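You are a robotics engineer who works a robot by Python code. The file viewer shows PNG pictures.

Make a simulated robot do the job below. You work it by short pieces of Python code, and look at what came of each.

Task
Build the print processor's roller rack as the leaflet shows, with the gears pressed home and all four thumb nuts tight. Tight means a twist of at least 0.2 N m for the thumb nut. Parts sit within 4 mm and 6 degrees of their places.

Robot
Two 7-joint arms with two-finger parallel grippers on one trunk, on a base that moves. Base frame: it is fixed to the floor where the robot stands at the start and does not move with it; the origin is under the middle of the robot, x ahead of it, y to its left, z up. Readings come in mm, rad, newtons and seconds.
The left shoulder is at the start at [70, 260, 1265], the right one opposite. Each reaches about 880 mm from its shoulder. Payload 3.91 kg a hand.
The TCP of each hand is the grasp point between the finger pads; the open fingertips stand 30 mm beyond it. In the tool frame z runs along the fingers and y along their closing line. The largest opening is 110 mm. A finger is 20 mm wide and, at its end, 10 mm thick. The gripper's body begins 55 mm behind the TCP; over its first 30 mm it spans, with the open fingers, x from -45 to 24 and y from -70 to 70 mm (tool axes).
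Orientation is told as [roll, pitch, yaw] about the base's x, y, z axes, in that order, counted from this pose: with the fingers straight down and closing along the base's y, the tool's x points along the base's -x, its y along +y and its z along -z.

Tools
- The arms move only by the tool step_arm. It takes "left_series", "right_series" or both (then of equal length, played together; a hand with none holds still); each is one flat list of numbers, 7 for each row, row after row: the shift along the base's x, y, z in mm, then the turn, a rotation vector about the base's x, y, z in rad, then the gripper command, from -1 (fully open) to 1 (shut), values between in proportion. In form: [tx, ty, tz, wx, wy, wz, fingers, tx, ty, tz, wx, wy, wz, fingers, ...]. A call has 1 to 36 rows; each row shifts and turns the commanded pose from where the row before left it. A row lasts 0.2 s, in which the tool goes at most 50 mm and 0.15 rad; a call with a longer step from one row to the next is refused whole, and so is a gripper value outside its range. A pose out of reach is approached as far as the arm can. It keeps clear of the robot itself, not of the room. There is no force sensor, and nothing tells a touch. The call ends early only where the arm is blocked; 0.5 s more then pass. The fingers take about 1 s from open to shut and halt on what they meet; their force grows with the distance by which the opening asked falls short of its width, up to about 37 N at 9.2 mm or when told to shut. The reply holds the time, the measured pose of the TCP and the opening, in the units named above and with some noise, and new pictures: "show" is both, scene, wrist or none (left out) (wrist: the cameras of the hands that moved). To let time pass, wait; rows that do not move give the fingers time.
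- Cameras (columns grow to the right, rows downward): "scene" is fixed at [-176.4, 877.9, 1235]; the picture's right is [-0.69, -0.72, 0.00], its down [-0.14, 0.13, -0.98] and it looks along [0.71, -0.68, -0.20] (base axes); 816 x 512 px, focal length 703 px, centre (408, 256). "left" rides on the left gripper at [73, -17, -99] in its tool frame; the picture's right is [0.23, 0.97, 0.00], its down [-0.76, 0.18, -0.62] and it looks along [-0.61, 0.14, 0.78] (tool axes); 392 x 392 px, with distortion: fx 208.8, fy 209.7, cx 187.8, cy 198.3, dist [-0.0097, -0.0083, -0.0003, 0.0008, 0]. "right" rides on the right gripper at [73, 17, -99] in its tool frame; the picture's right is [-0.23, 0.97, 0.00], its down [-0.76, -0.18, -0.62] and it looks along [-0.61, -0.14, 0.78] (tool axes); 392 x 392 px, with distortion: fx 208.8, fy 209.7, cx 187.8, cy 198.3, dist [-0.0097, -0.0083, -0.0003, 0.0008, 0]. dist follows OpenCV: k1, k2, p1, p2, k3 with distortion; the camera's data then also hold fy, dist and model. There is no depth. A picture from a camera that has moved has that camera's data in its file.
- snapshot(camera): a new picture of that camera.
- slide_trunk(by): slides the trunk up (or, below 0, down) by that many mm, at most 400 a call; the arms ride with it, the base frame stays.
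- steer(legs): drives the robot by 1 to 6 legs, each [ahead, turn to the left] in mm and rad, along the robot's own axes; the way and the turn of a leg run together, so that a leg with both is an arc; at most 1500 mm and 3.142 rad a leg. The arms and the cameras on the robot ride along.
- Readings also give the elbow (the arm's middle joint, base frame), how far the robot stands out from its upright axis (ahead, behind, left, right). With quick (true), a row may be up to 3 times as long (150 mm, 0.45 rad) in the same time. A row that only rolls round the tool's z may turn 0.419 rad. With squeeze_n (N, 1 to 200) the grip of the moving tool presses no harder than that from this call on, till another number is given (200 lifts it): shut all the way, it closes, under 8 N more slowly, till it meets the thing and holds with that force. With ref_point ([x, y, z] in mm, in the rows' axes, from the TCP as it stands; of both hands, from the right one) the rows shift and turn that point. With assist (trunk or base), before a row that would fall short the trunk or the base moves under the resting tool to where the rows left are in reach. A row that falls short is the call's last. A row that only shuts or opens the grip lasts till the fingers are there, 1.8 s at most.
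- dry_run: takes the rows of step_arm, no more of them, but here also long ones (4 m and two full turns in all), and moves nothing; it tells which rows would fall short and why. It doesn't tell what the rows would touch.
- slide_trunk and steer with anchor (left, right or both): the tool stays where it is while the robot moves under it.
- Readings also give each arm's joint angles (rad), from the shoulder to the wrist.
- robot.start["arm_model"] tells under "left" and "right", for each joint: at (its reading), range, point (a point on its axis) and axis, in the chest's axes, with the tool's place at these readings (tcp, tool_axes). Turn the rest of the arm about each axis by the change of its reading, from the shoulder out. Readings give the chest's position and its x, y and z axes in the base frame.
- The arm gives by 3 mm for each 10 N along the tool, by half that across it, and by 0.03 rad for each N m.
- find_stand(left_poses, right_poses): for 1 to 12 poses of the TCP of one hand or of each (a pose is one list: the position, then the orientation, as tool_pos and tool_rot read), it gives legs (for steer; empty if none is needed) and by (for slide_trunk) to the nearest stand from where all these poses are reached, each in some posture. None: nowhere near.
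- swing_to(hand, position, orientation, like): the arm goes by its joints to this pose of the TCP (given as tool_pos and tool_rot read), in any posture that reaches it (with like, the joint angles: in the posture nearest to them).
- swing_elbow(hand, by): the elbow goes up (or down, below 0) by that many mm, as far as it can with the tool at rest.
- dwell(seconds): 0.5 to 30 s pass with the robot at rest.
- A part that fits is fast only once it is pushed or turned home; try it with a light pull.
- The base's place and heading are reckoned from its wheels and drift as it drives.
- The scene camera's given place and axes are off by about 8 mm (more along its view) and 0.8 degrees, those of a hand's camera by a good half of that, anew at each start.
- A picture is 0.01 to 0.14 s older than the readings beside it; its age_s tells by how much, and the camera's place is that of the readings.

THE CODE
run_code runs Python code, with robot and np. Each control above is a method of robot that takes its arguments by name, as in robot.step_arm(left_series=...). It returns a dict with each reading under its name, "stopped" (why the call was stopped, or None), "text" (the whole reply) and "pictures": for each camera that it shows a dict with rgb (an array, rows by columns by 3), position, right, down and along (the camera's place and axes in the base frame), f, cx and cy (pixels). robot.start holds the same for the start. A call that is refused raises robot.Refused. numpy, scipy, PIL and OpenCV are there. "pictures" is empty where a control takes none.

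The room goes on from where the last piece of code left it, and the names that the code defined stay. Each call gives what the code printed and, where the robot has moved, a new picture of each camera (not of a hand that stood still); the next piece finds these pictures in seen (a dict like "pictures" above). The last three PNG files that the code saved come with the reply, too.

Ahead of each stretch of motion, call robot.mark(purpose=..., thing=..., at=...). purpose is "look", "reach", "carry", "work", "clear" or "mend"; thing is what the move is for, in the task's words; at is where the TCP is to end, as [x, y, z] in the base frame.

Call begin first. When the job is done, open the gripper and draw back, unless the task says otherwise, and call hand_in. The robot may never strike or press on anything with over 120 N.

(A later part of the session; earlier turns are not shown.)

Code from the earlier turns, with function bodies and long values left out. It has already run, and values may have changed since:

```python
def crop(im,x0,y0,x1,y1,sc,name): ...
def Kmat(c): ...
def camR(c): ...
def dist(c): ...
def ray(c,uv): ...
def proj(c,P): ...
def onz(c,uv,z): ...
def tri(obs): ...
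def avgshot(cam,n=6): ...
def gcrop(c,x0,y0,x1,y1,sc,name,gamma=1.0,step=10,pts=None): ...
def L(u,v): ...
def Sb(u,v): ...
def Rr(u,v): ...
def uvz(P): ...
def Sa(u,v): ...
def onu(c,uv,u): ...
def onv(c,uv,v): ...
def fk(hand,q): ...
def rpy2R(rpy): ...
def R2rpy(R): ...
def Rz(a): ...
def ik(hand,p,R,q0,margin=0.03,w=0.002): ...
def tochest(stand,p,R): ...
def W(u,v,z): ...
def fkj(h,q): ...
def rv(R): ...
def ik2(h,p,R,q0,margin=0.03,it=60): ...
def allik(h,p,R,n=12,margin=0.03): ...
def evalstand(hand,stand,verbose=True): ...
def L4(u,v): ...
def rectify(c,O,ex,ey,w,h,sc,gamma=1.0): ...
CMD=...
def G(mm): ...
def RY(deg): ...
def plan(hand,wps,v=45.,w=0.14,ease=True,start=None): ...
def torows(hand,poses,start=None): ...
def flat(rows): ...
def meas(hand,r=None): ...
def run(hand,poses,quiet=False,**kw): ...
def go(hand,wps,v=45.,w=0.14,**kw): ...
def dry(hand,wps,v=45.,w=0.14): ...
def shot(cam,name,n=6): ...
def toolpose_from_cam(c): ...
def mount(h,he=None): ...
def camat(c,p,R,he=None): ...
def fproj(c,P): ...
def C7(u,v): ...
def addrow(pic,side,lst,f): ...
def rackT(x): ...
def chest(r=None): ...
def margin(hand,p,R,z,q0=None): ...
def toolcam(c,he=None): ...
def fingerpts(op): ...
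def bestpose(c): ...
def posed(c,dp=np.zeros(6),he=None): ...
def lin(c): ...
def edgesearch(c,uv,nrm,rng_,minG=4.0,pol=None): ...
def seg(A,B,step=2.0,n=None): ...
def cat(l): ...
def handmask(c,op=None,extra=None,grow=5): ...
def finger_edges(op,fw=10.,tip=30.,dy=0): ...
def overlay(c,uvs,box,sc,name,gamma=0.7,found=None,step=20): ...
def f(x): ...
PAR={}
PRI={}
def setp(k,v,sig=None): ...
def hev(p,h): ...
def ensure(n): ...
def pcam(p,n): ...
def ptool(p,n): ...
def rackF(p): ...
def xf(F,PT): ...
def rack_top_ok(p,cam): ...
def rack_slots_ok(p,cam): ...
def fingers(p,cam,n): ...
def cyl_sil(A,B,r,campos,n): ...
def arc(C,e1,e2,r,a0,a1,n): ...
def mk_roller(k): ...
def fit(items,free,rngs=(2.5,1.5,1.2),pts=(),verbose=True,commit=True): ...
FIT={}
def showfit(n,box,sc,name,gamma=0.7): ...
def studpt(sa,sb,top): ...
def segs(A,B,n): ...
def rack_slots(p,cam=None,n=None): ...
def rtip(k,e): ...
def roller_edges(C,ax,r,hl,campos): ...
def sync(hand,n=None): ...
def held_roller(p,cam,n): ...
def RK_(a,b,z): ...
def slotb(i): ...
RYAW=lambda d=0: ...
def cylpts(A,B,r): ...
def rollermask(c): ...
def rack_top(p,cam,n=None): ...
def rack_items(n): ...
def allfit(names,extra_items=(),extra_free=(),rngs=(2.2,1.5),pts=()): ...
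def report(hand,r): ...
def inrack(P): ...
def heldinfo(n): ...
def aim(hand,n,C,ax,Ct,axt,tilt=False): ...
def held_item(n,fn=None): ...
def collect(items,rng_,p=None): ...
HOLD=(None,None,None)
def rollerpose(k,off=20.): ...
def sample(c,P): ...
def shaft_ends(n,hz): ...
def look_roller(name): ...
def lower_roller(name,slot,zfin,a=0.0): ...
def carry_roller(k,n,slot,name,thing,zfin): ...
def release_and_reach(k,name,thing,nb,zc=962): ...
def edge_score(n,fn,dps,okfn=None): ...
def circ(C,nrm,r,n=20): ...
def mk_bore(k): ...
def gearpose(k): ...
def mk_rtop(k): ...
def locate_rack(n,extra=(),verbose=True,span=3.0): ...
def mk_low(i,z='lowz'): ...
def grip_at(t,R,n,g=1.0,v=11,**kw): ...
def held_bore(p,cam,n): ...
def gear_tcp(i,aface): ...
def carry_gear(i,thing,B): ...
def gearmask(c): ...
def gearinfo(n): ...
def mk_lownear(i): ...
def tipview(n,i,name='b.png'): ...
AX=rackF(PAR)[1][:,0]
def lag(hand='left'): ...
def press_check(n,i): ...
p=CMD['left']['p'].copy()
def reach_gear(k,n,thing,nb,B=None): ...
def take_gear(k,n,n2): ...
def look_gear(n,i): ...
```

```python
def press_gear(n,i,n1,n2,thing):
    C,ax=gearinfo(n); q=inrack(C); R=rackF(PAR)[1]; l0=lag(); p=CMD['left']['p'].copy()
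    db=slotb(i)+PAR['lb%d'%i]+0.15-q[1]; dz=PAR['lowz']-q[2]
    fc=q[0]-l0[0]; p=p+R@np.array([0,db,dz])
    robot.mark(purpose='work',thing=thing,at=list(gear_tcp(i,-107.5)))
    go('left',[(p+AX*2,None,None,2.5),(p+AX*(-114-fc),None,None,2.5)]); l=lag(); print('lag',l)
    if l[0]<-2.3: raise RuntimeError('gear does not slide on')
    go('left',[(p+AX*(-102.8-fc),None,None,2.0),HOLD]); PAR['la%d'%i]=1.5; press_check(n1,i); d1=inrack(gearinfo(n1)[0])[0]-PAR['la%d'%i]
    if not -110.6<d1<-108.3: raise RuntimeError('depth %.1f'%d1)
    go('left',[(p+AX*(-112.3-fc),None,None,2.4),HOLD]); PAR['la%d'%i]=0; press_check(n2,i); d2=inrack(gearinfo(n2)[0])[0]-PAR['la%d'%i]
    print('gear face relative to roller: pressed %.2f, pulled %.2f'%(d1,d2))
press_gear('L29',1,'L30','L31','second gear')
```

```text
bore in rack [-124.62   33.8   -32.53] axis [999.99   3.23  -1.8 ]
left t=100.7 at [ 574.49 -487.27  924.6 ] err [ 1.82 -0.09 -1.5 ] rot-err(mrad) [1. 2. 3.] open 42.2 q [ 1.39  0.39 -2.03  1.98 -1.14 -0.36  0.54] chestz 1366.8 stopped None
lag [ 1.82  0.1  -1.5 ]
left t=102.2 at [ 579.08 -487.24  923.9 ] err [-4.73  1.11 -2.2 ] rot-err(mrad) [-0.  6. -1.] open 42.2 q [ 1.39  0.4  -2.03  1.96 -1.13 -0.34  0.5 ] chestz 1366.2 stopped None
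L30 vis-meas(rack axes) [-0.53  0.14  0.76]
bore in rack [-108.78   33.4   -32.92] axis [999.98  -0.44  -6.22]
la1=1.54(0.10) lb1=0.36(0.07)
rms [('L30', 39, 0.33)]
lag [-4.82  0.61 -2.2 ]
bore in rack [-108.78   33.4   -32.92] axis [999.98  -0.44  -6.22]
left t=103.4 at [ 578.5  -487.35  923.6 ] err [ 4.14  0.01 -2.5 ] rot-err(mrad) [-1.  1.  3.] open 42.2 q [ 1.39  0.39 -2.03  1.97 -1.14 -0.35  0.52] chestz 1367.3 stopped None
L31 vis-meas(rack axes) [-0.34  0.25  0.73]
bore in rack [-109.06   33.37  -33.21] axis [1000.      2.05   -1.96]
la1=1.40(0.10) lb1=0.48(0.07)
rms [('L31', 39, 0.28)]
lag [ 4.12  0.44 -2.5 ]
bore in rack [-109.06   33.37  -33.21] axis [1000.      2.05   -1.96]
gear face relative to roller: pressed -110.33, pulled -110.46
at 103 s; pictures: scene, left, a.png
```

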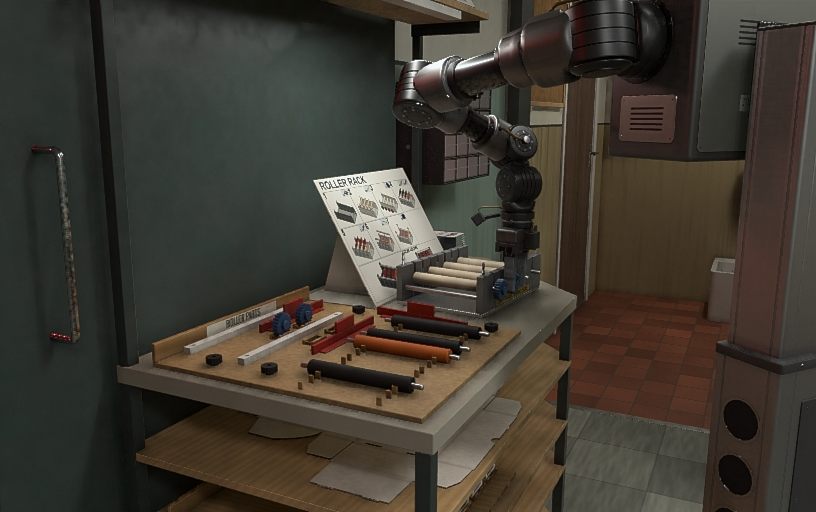

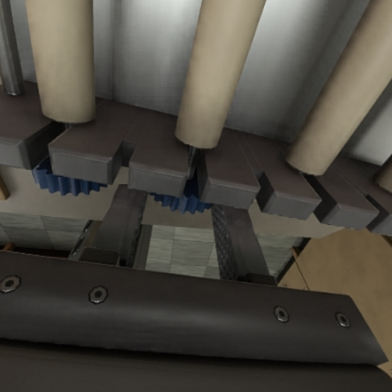

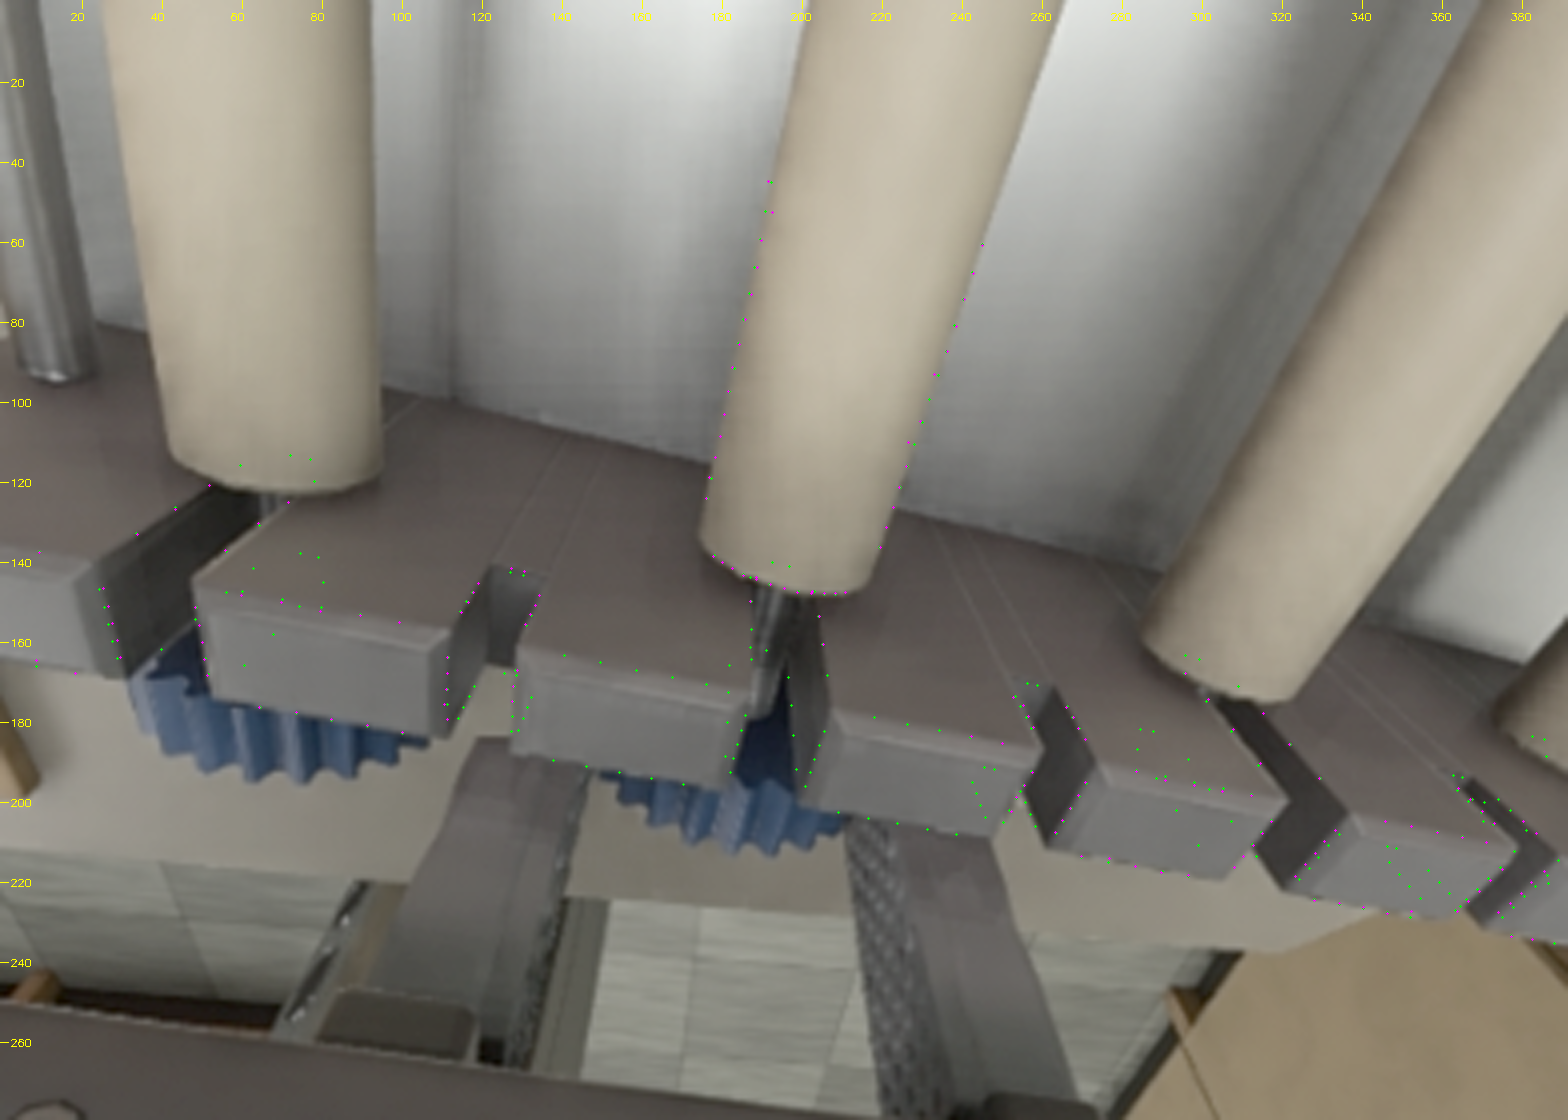

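```python
p=CMD['left']['p'].copy()
go('left',[(p-AX*3.5+[0,0,1.0],None,None,1.8),HOLD]); PAR['la1']=0; press_check('L32',1); print(inrack(gearinfo('L32')[0])[0]-PAR['la1'])
```

```text
left t=104.3 at [ 575.61 -486.83  925.1 ] err [ 4.73  0.17 -2.  ] rot-err(mrad) [-1.  3.  1.] open 42.2 q [ 1.39  0.39 -2.03  1.98 -1.14 -0.36  0.53] chestz 1366.9 stopped None
L32 vis-meas(rack axes) [-0.07 -0.   -0.73]
bore in rack [-111.75   33.35  -33.18] axis [999.99   1.44  -3.04]
la1=-1.22(0.11) lb1=0.49(0.08)
rms [('L32', 39, 0.38)]
lag [ 4.69  0.66 -2.  ]
bore in rack [-111.75   33.35  -33.18] axis [999.99   1.44  -3.04]
-110.52943696553126
at 104 s; pictures: scene, a.png
```

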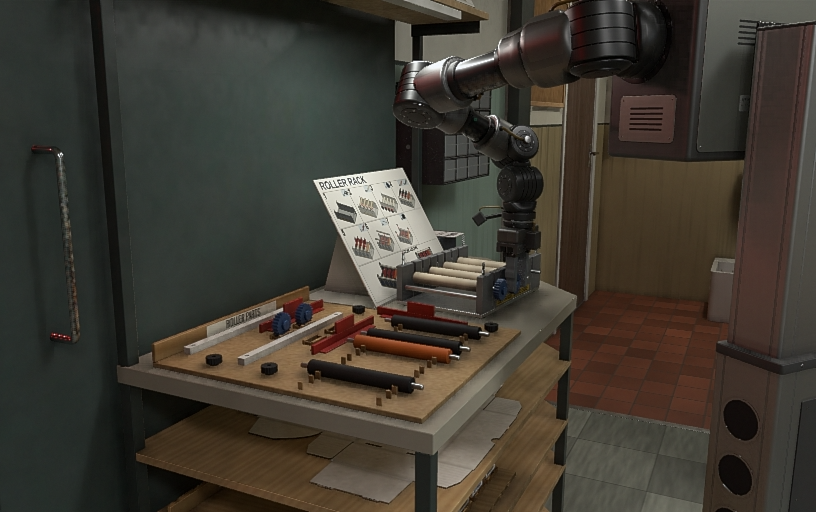

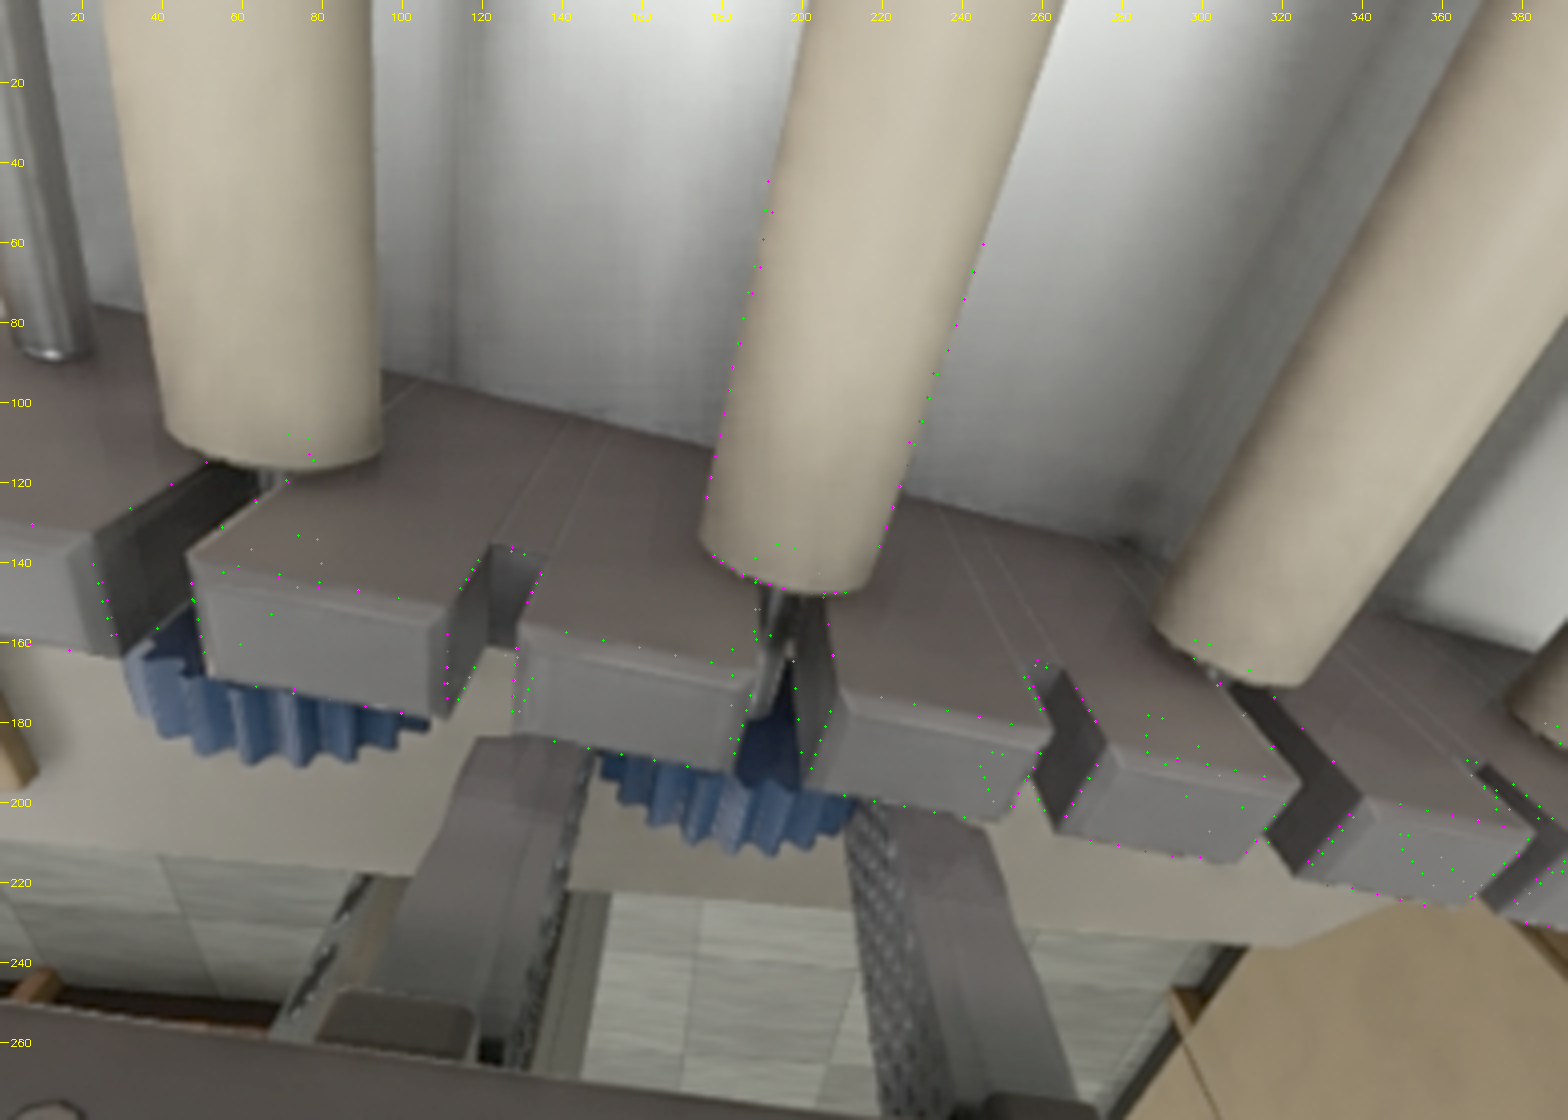

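```python
reach_gear('g3','L33','third gear',['g4'],B=W(1,0,-1.5))
```

```text
every row is in reach
left t=110.0 at [ 874.29 -152.73  932.6 ] err [-0.41  2.34 -2.15] rot-err(mrad) [ 0. -2. -0.] open 55.2 q [ 1.46  1.17 -2.13  1.33 -0.92  0.1  -0.71] chestz 1370.7 stopped None
g3u=887.72(0.14) g3v=-154.61(0.19) g4u=887.25(0.13) g4v=-84.89(0.18)
rms [('L33', 20, 0.18), ('L33', 20, 0.3)]
at 110 s; pictures: scene, left, b.png
```

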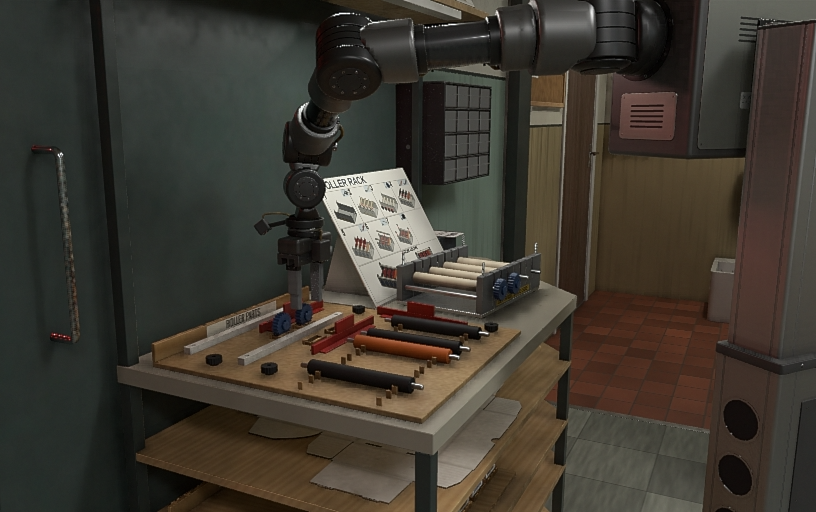

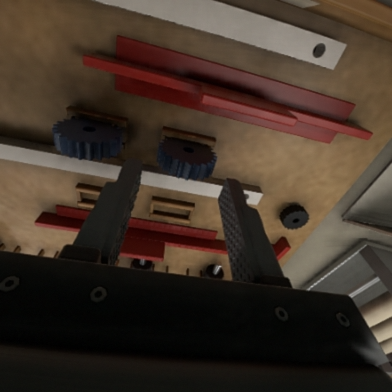

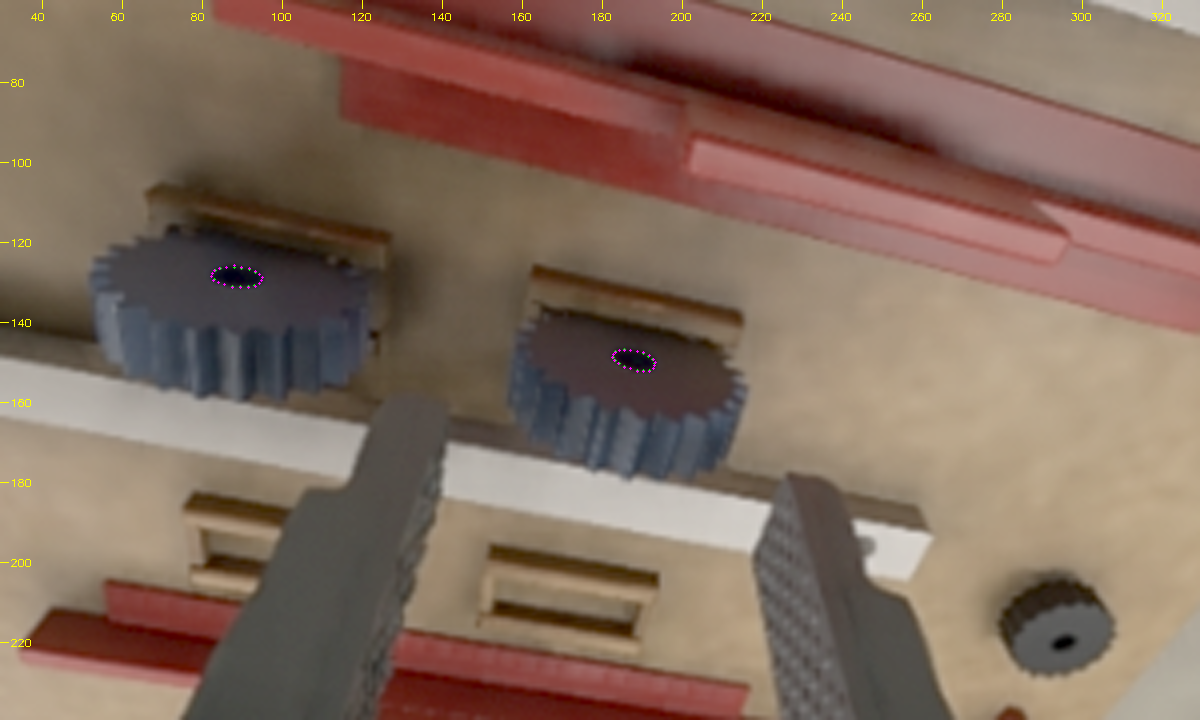

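```python
take_gear('g3','L33','L34')
carry_gear(2,'third gear',W(1.5,0,-0.7))
look_gear('L35',2)
```

```text
left t=112.9 at [ 874.4  -154.48  899.4 ] err [ 1.89  1.95 -1.71] rot-err(mrad) [0. 0. 6.] open 41.9 q [ 1.37  1.14 -2.1   1.27 -0.86  0.11 -0.7 ] chestz 1365.2 stopped None
grip offset [-1.01 -0.58 -0.93]
expected bore in tool [13.46  0.21 19.04]
bx=14.62(0.31) by=-0.09(0.16) bz=19.62(0.51)
rms [('L34', 20, 0.19)]
every row is in reach
left t=119.3 at [ 549.16 -548.39  922.8 ] err [ 0.61  2.4  -1.82] rot-err(mrad) [ 1. -0.  6.] open 41.9 q [ 1.42  0.21 -2.02  1.84 -1.15 -0.27  0.6 ] chestz 1359.7 stopped None
bx=14.63(0.21) by=-0.16(0.17) bz=19.61(0.27)
rms [('L35', 16, 0.72)]
L35_tx=0.90(0.07) L35_ty=0.63(0.06) L35_tz=-0.10(0.11) L35_rx=-0.90(1.24) L35_ry=-0.06(1.48) L35_rz=-0.18(0.99)
rms [('L35', 92, 0.42)]
L35 vis-meas(rack axes) [ 1.33 -0.84 -0.34]
la2=0.58(0.10) lb2=0.11(0.08) lowz=-32.20(0.27)
rms [('L35', 35, 0.38)]
bore in rack [-125.8   -31.18  -33.85] axis [999.98   5.6   -0.44]
shaft -32.772302518412666 -32.20484537291008 lag [ 0.35  2.45 -1.82]
at 119 s; pictures: scene, left, a.png, b.png
```

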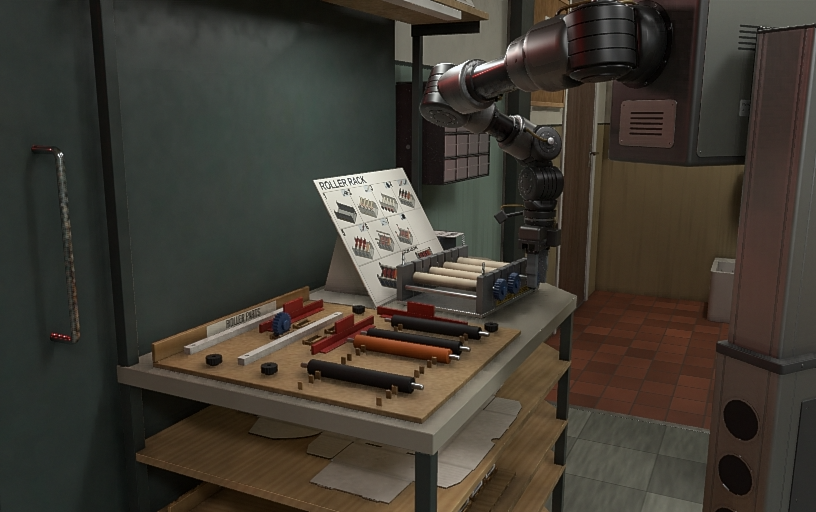

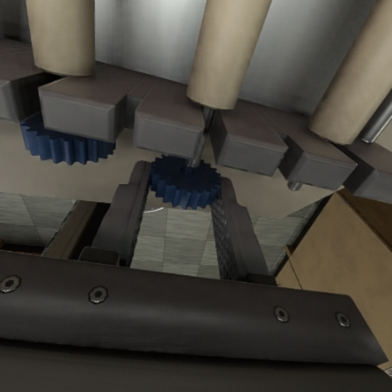

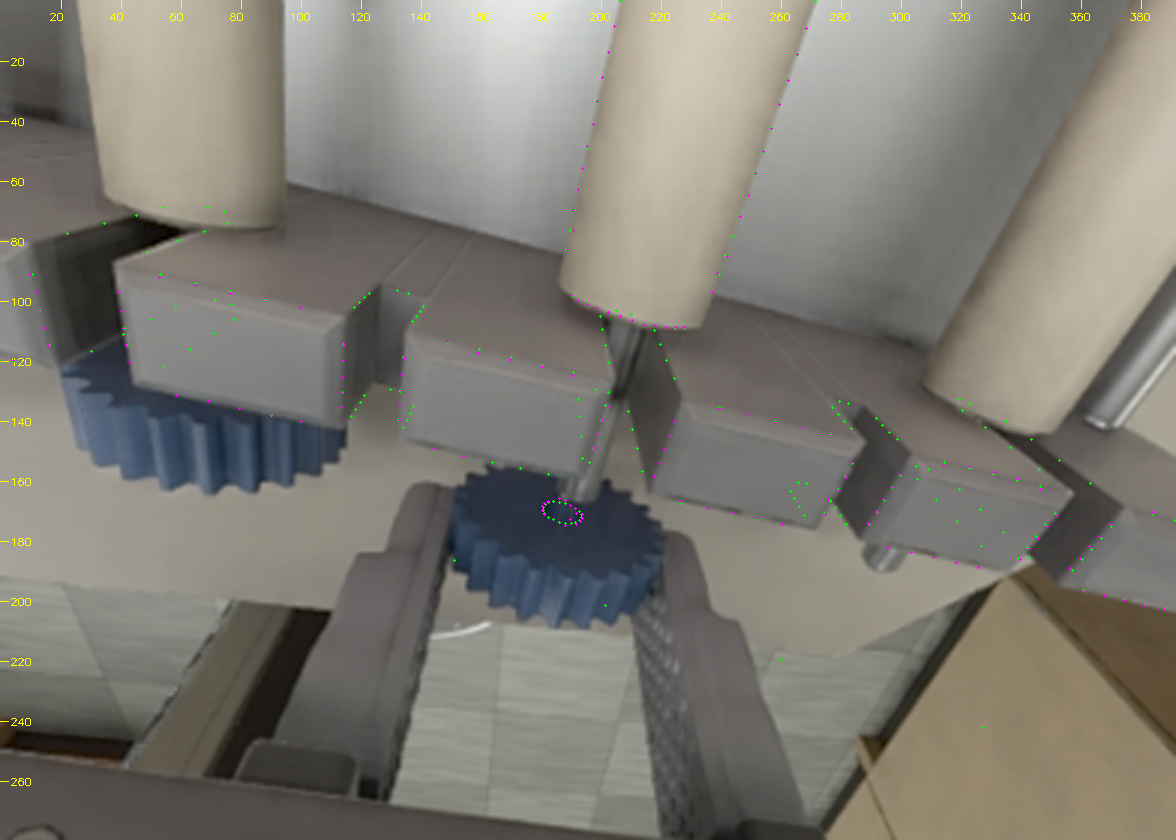

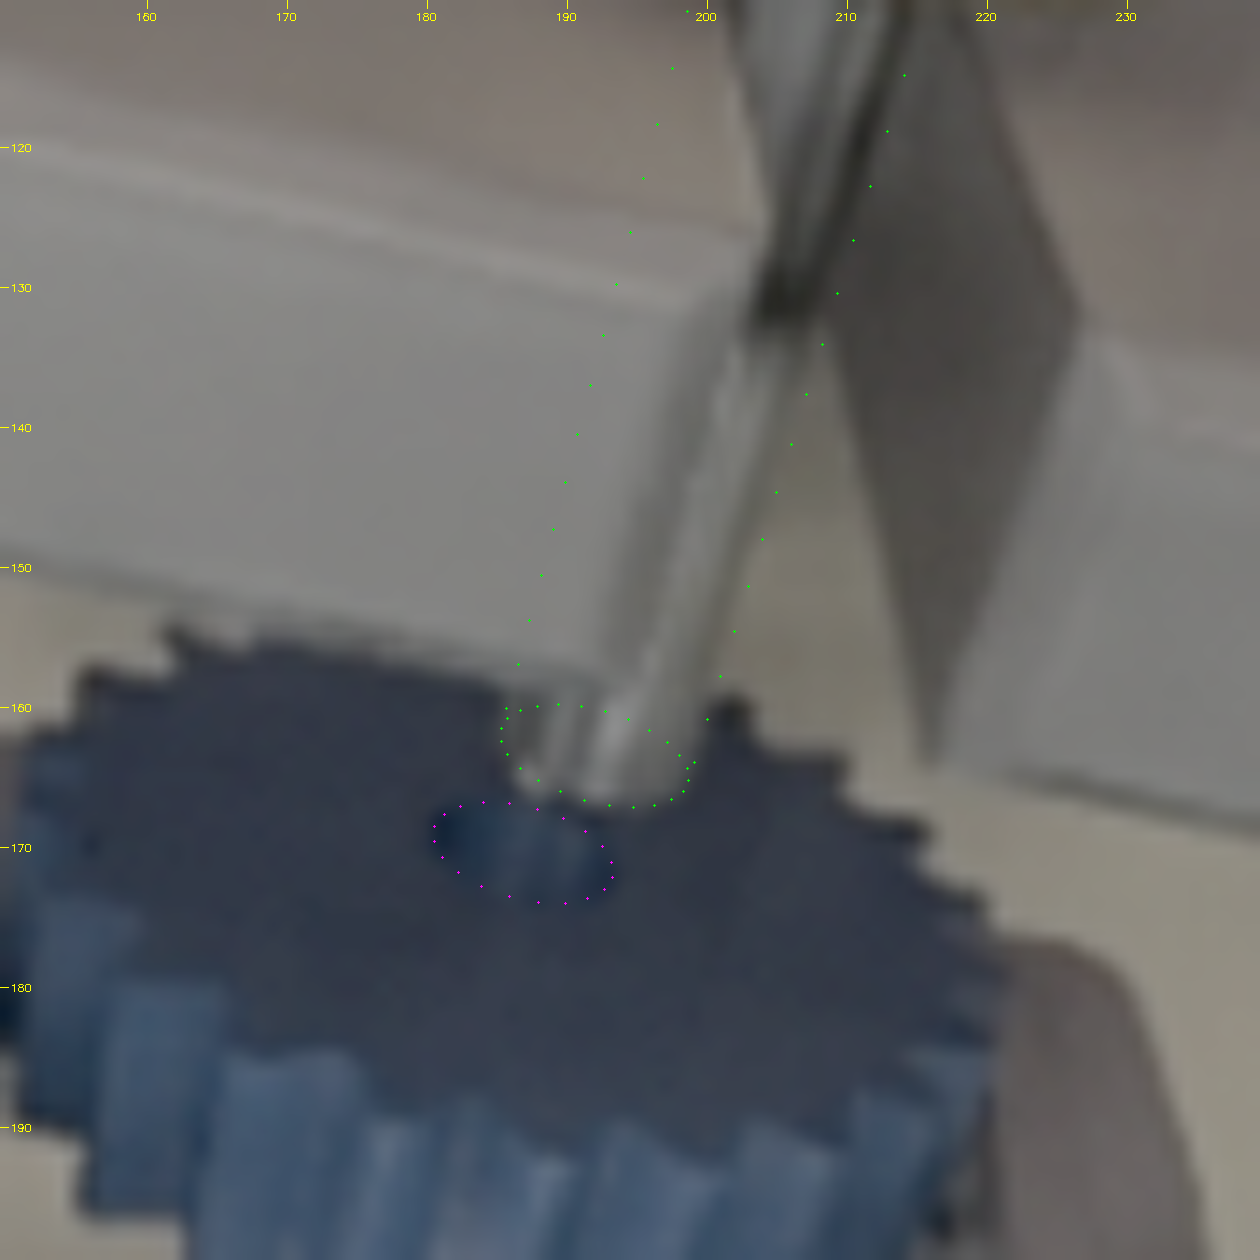

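```python
def close_in(n,i,n2,aface=-122.5):
    C,ax=gearinfo(n); q=inrack(C); R=rackF(PAR)[1]; p=CMD['left']['p'].copy()
    d=np.array([max(0,aface-q[0]),slotb(i)+PAR['lb%d'%i]+0.15-q[1],PAR['lowz']-q[2]])
    go('left',[(p+R@d,None,None,2.2),HOLD]); look_gear(n2,i)
close_in('L35',2,'L36')
```

```text
bore in rack [-125.8   -31.18  -33.85] axis [999.98   5.6   -0.44]
left t=120.0 at [ 553.18 -548.16  923.3 ] err [ 1.5   4.42 -2.96] rot-err(mrad) [ 1. -0.  8.] open 41.9 q [ 1.42  0.21 -2.02  1.84 -1.15 -0.27  0.59] chestz 1359.7 stopped None
bx=14.58(0.19) by=-0.27(0.17) bz=19.62(0.27)
rms [('L36', 12, 0.29)]
L36_tx=0.73(0.07) L36_ty=-0.03(0.06) L36_tz=0.19(0.10) L36_rx=-0.51(1.22) L36_ry=0.20(1.47) L36_rz=-0.01(0.98)
rms [('L36', 89, 0.47), ('L36', 7, 0.6)]
L36 vis-meas(rack axes) [ 0.74 -1.88  0.04]
la2=0.60(0.11) lb2=0.20(0.08) lowz=-32.19(0.27)
rms [('L36', 37, 0.46)]
bore in rack [-122.45  -31.42  -32.98] axis [999.98   5.97  -0.03]
shaft -32.68517460159797 -32.189264913861685 lag [ 1.03  4.55 -2.96]
at 120 s; pictures: scene, left, a.png, b.png
```

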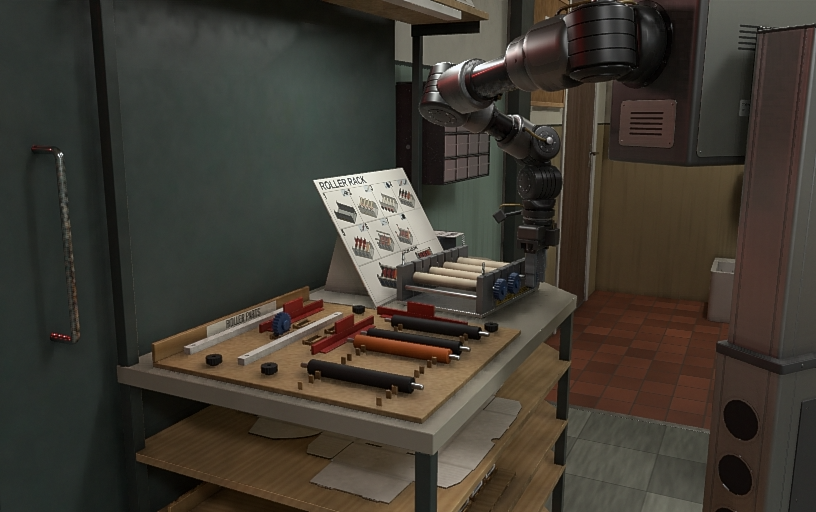

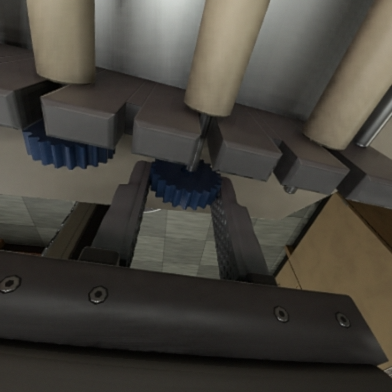

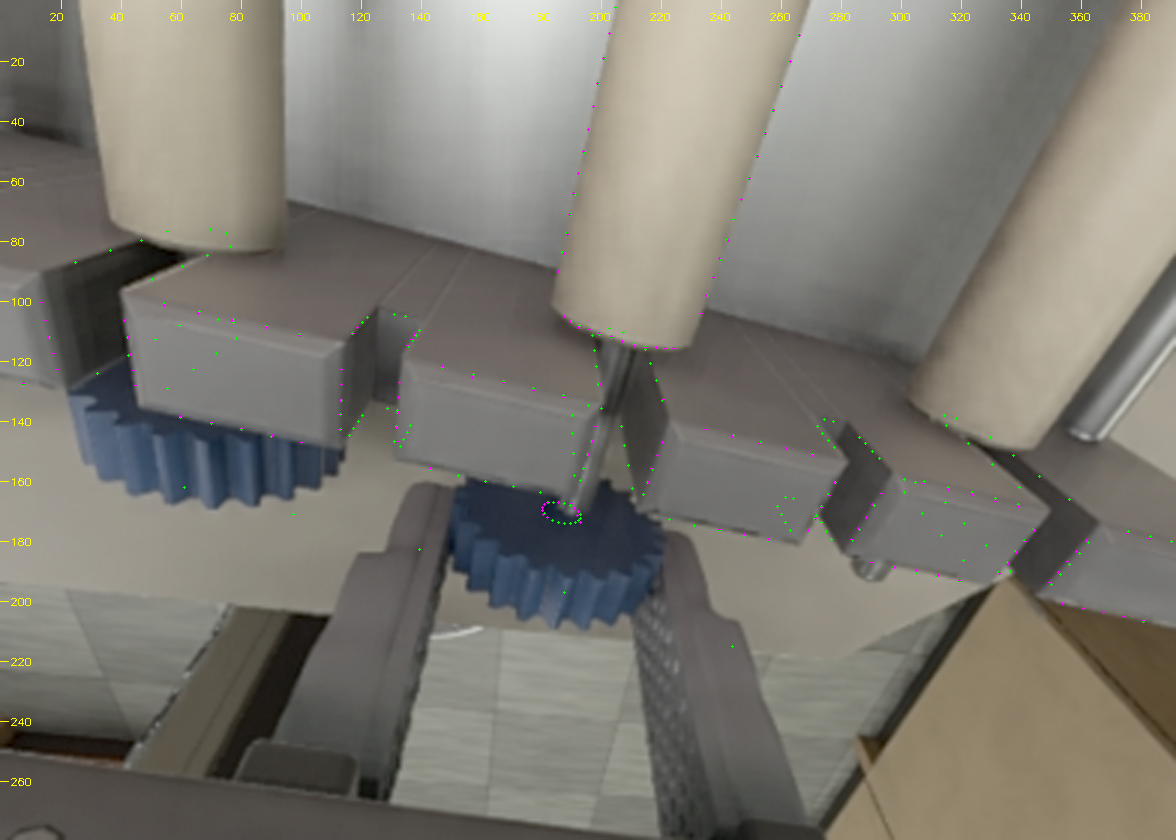

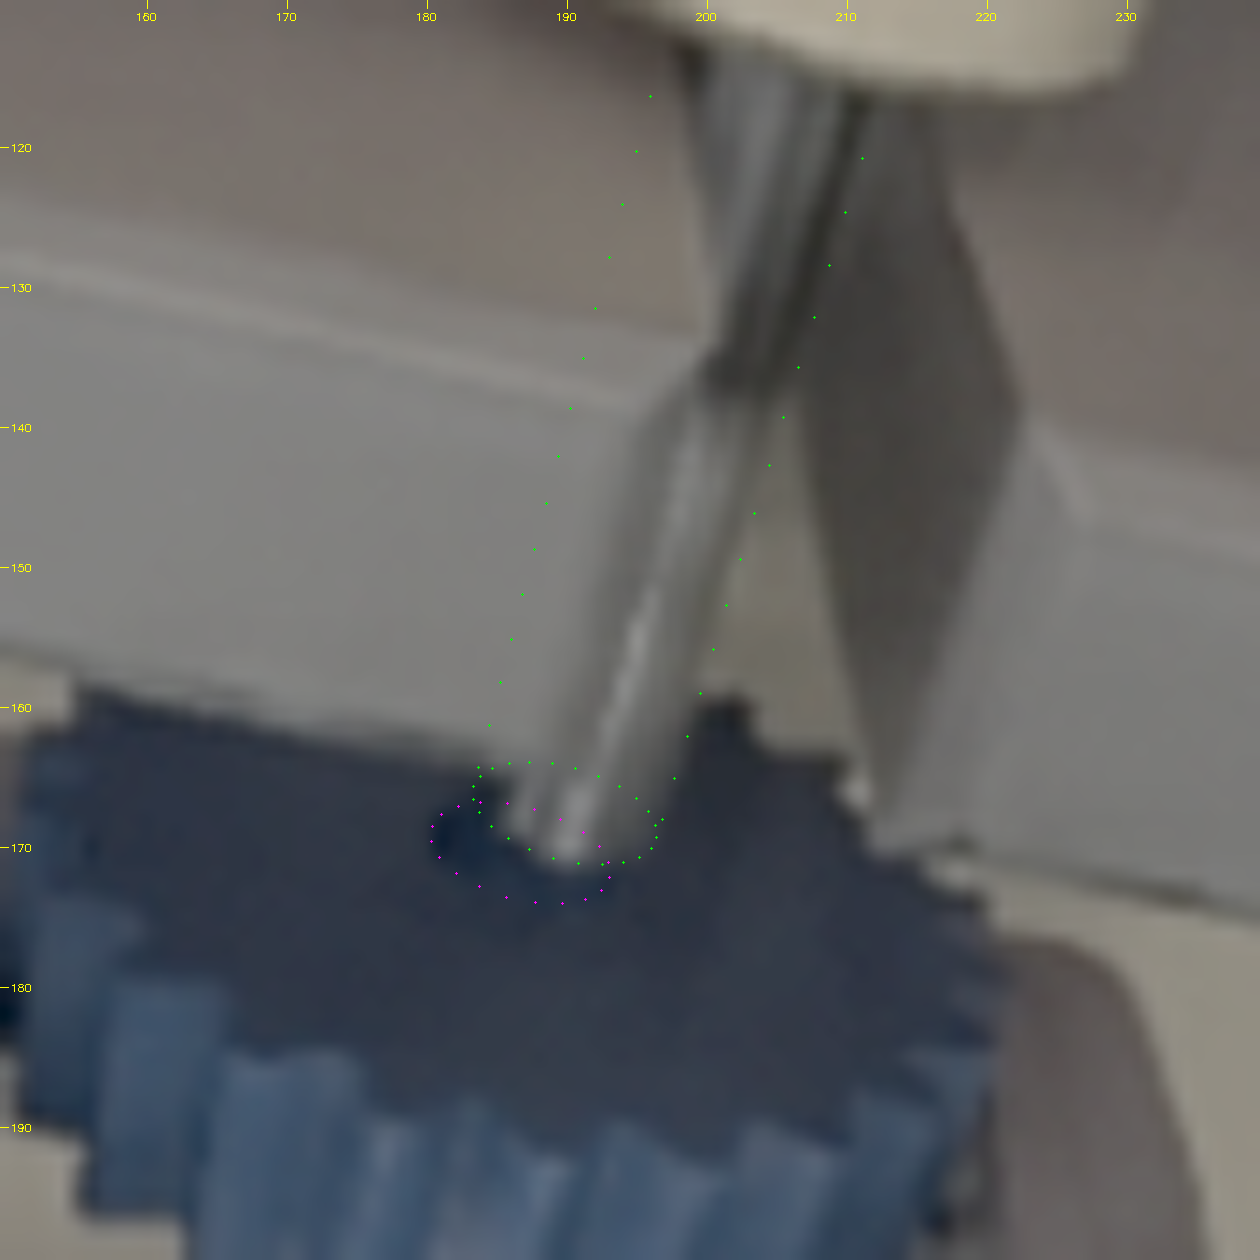

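```python
def press_gear(n,i,n1,n2,thing):
    C,ax=gearinfo(n); q=inrack(C); R=rackF(PAR)[1]; l0=lag(); p=CMD['left']['p'].copy()
    db=slotb(i)+PAR['lb%d'%i]+0.1-q[1]; dz=PAR['lowz']-q[2]
    p=p+R@np.array([0,db,dz]); f=q[0]
    robot.mark(purpose='work',thing=thing,at=list(gear_tcp(i,-107.5)))
    go('left',[(p+AX*0.8,None,None,2.5),(p+AX*(-113-f),None,None,2.0)]); l=lag(); print('lag',l)
    if l[0]<l0[0]-3.0: raise RuntimeError('gear does not slide on')
    go('left',[(p+AX*(-101.3-f),None,None,2.0),HOLD]); PAR['la%d'%i]=1.5; press_check(n1,i); d1=inrack(gearinfo(n1)[0])[0]-PAR['la%d'%i]
    if not -110.8<d1<-108.2: raise RuntimeError('depth %.1f'%d1)
    go('left',[(p+AX*(-113.8-f),None,None,2.4),HOLD]); PAR['la%d'%i]=0; press_check(n2,i); d2=inrack(gearinfo(n2)[0])[0]-PAR['la%d'%i]
    print('gear face relative to roller: pressed %.2f, pulled %.2f'%(d1,d2))
PAR['by']=-0.12
press_gear('L36',2,'L37','L38','third gear')
```

```text
bore in rack [-122.45  -31.57  -32.98] axis [999.98   5.97  -0.03]
left t=121.6 at [ 561.75 -552.98  925.2 ] err [ 0.77  1.59 -1.85] rot-err(mrad) [ 3. -0.  8.] open 41.9 q [ 1.42  0.22 -2.01  1.81 -1.14 -0.25  0.56] chestz 1359.7 stopped None
lag [ 0.6   1.67 -1.85]
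left t=123.1 at [ 567.56 -552.22  924.3 ] err [-5.06  3.57 -2.75] rot-err(mrad) [4. 7. 1.] open 41.9 q [ 1.42  0.24 -2.01  1.79 -1.13 -0.23  0.52] chestz 1359.0 stopped None
L37 vis-meas(rack axes) [ 0.63 -0.77 -0.  ]
bore in rack [-107.98  -33.03  -32.12] axis [999.97   1.74  -6.99]
la2=1.64(0.10) lb2=-0.24(0.07)
rms [('L37', 40, 0.32)]
lag [-5.4   3.02 -2.75]
bore in rack [-107.98  -33.03  -32.12] axis [999.97   1.74  -6.99]
left t=124.7 at [ 565.58 -551.82  924.4 ] err [ 5.39  2.67 -2.65] rot-err(mrad) [ 2. -1.  4.] open 41.9 q [ 1.42  0.23 -2.01  1.81 -1.15 -0.25  0.55] chestz 1359.2 stopped None
L38 vis-meas(rack axes) [-0.4  -0.52  0.01]
bore in rack [-110.87  -32.59  -31.89] axis [1000.      2.81    0.88]
la2=-1.27(0.10) lb2=0.17(0.07)
rms [('L38', 40, 0.37)]
lag [ 5.08  3.22 -2.65]
bore in rack [-110.87  -32.59  -31.89] axis [1000.      2.81    0.88]
gear face relative to roller: pressed -109.62, pulled -109.60
at 125 s; pictures: scene, left, a.png
```

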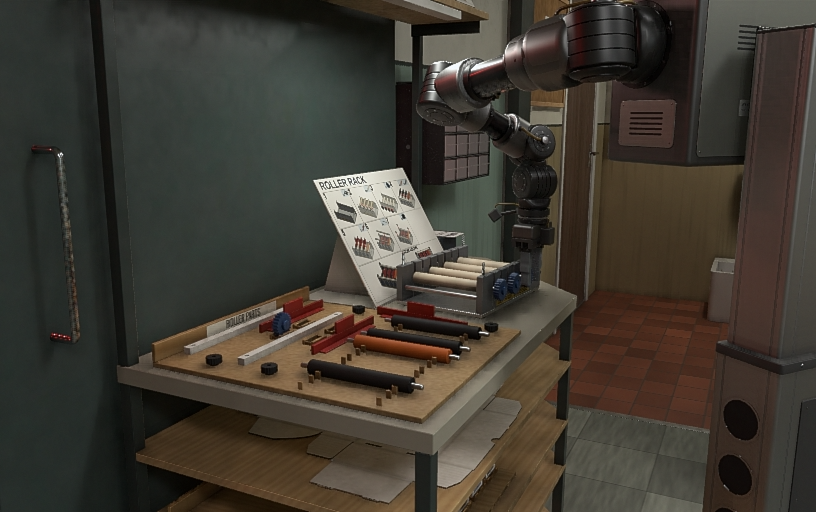

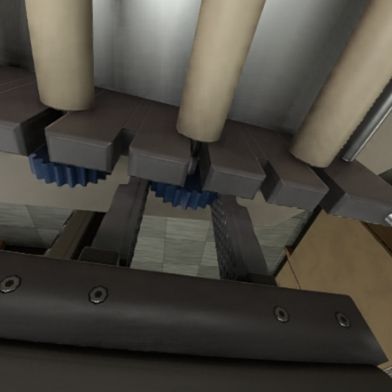

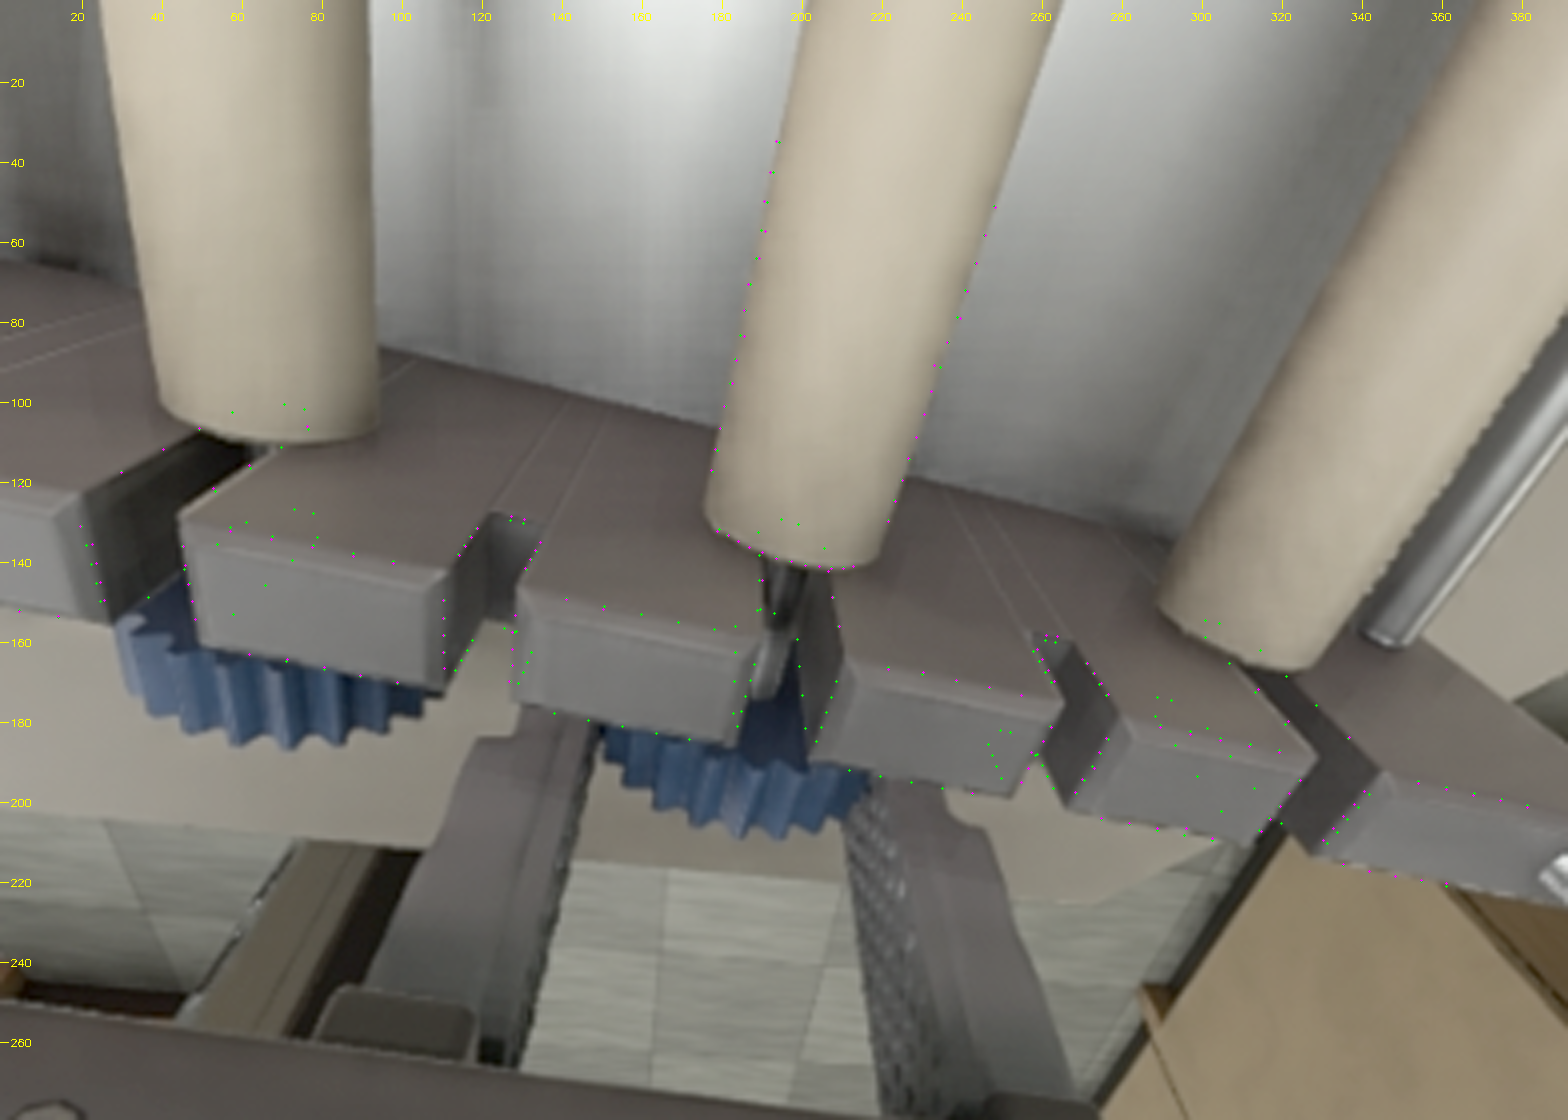

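```python
reach_gear('g4','L39','fourth gear',[],B=W(0.5,1.5,-1.8))
if np.abs(uvz(meas('left')[0]-gearpose('g4'))[:2]).max()>5: raise RuntimeError('check')
take_gear('g4','L39','L40')
carry_gear(3,'fourth gear',W(1.3,1.8,-1.8))
look_gear('L41',3)
```

```text
every row is in reach
left t=130.6 at [877.64 -84.46 931.9 ] err [ 2.89  2.   -3.15] rot-err(mrad) [-2. -0. -1.] open 55.2 q [ 1.48  1.27 -2.16  1.27 -0.92  0.16 -0.86] chestz 1363.0 stopped None
g4u=887.71(0.13) g4v=-84.60(0.18)
rms [('L39', 20, 0.07)]
left t=133.4 at [874.15 -82.66 900.8 ] err [ 3.19  4.55 -1.4 ] rot-err(mrad) [ 0. -1.  4.] open 42.2 q [ 1.38  1.24 -2.15  1.23 -0.82  0.18 -0.83] chestz 1363.0 stopped None
grip offset [-0.79  1.62  1.12]
expected bore in tool [14.47  0.93 20.27]
bx=14.60(0.31) by=-0.09(0.16) bz=20.27(0.52)
rms [('L40', 20, 0.15)]
every row is in reach
left t=139.9 at [ 545.6  -614.89  923.4 ] err [ 3.68  3.13 -2.97] rot-err(mrad) [-1.  0.  1.] open 42.2 q [ 1.43  0.07 -1.99  1.63 -1.15 -0.17  0.54] chestz 1354.6 stopped None
bx=14.52(0.19) by=-0.15(0.16) bz=20.22(0.27)
rms [('L41', 15, 0.43)]
L41_tx=-0.93(0.09) L41_ty=0.35(0.07) L41_tz=0.07(0.12) L41_rx=-1.04(1.30) L41_ry=-0.09(1.48) L41_rz=0.27(1.24)
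rms [('L41', 62, 0.44)]
L41 vis-meas(rack axes) [-1.15  0.34  0.13]
la3=-0.40(0.11) lb3=0.12(0.09) lowz=-32.17(0.27)
rms [('L41', 36, 0.45)]
bore in rack [-125.02  -96.63  -33.41] axis [1000.      1.47   -1.38]
shaft -98.53905009618812 -32.165083880101875 lag [ 3.33  3.5  -2.97]
at 140 s; pictures: scene, left, a.png, b.png
```

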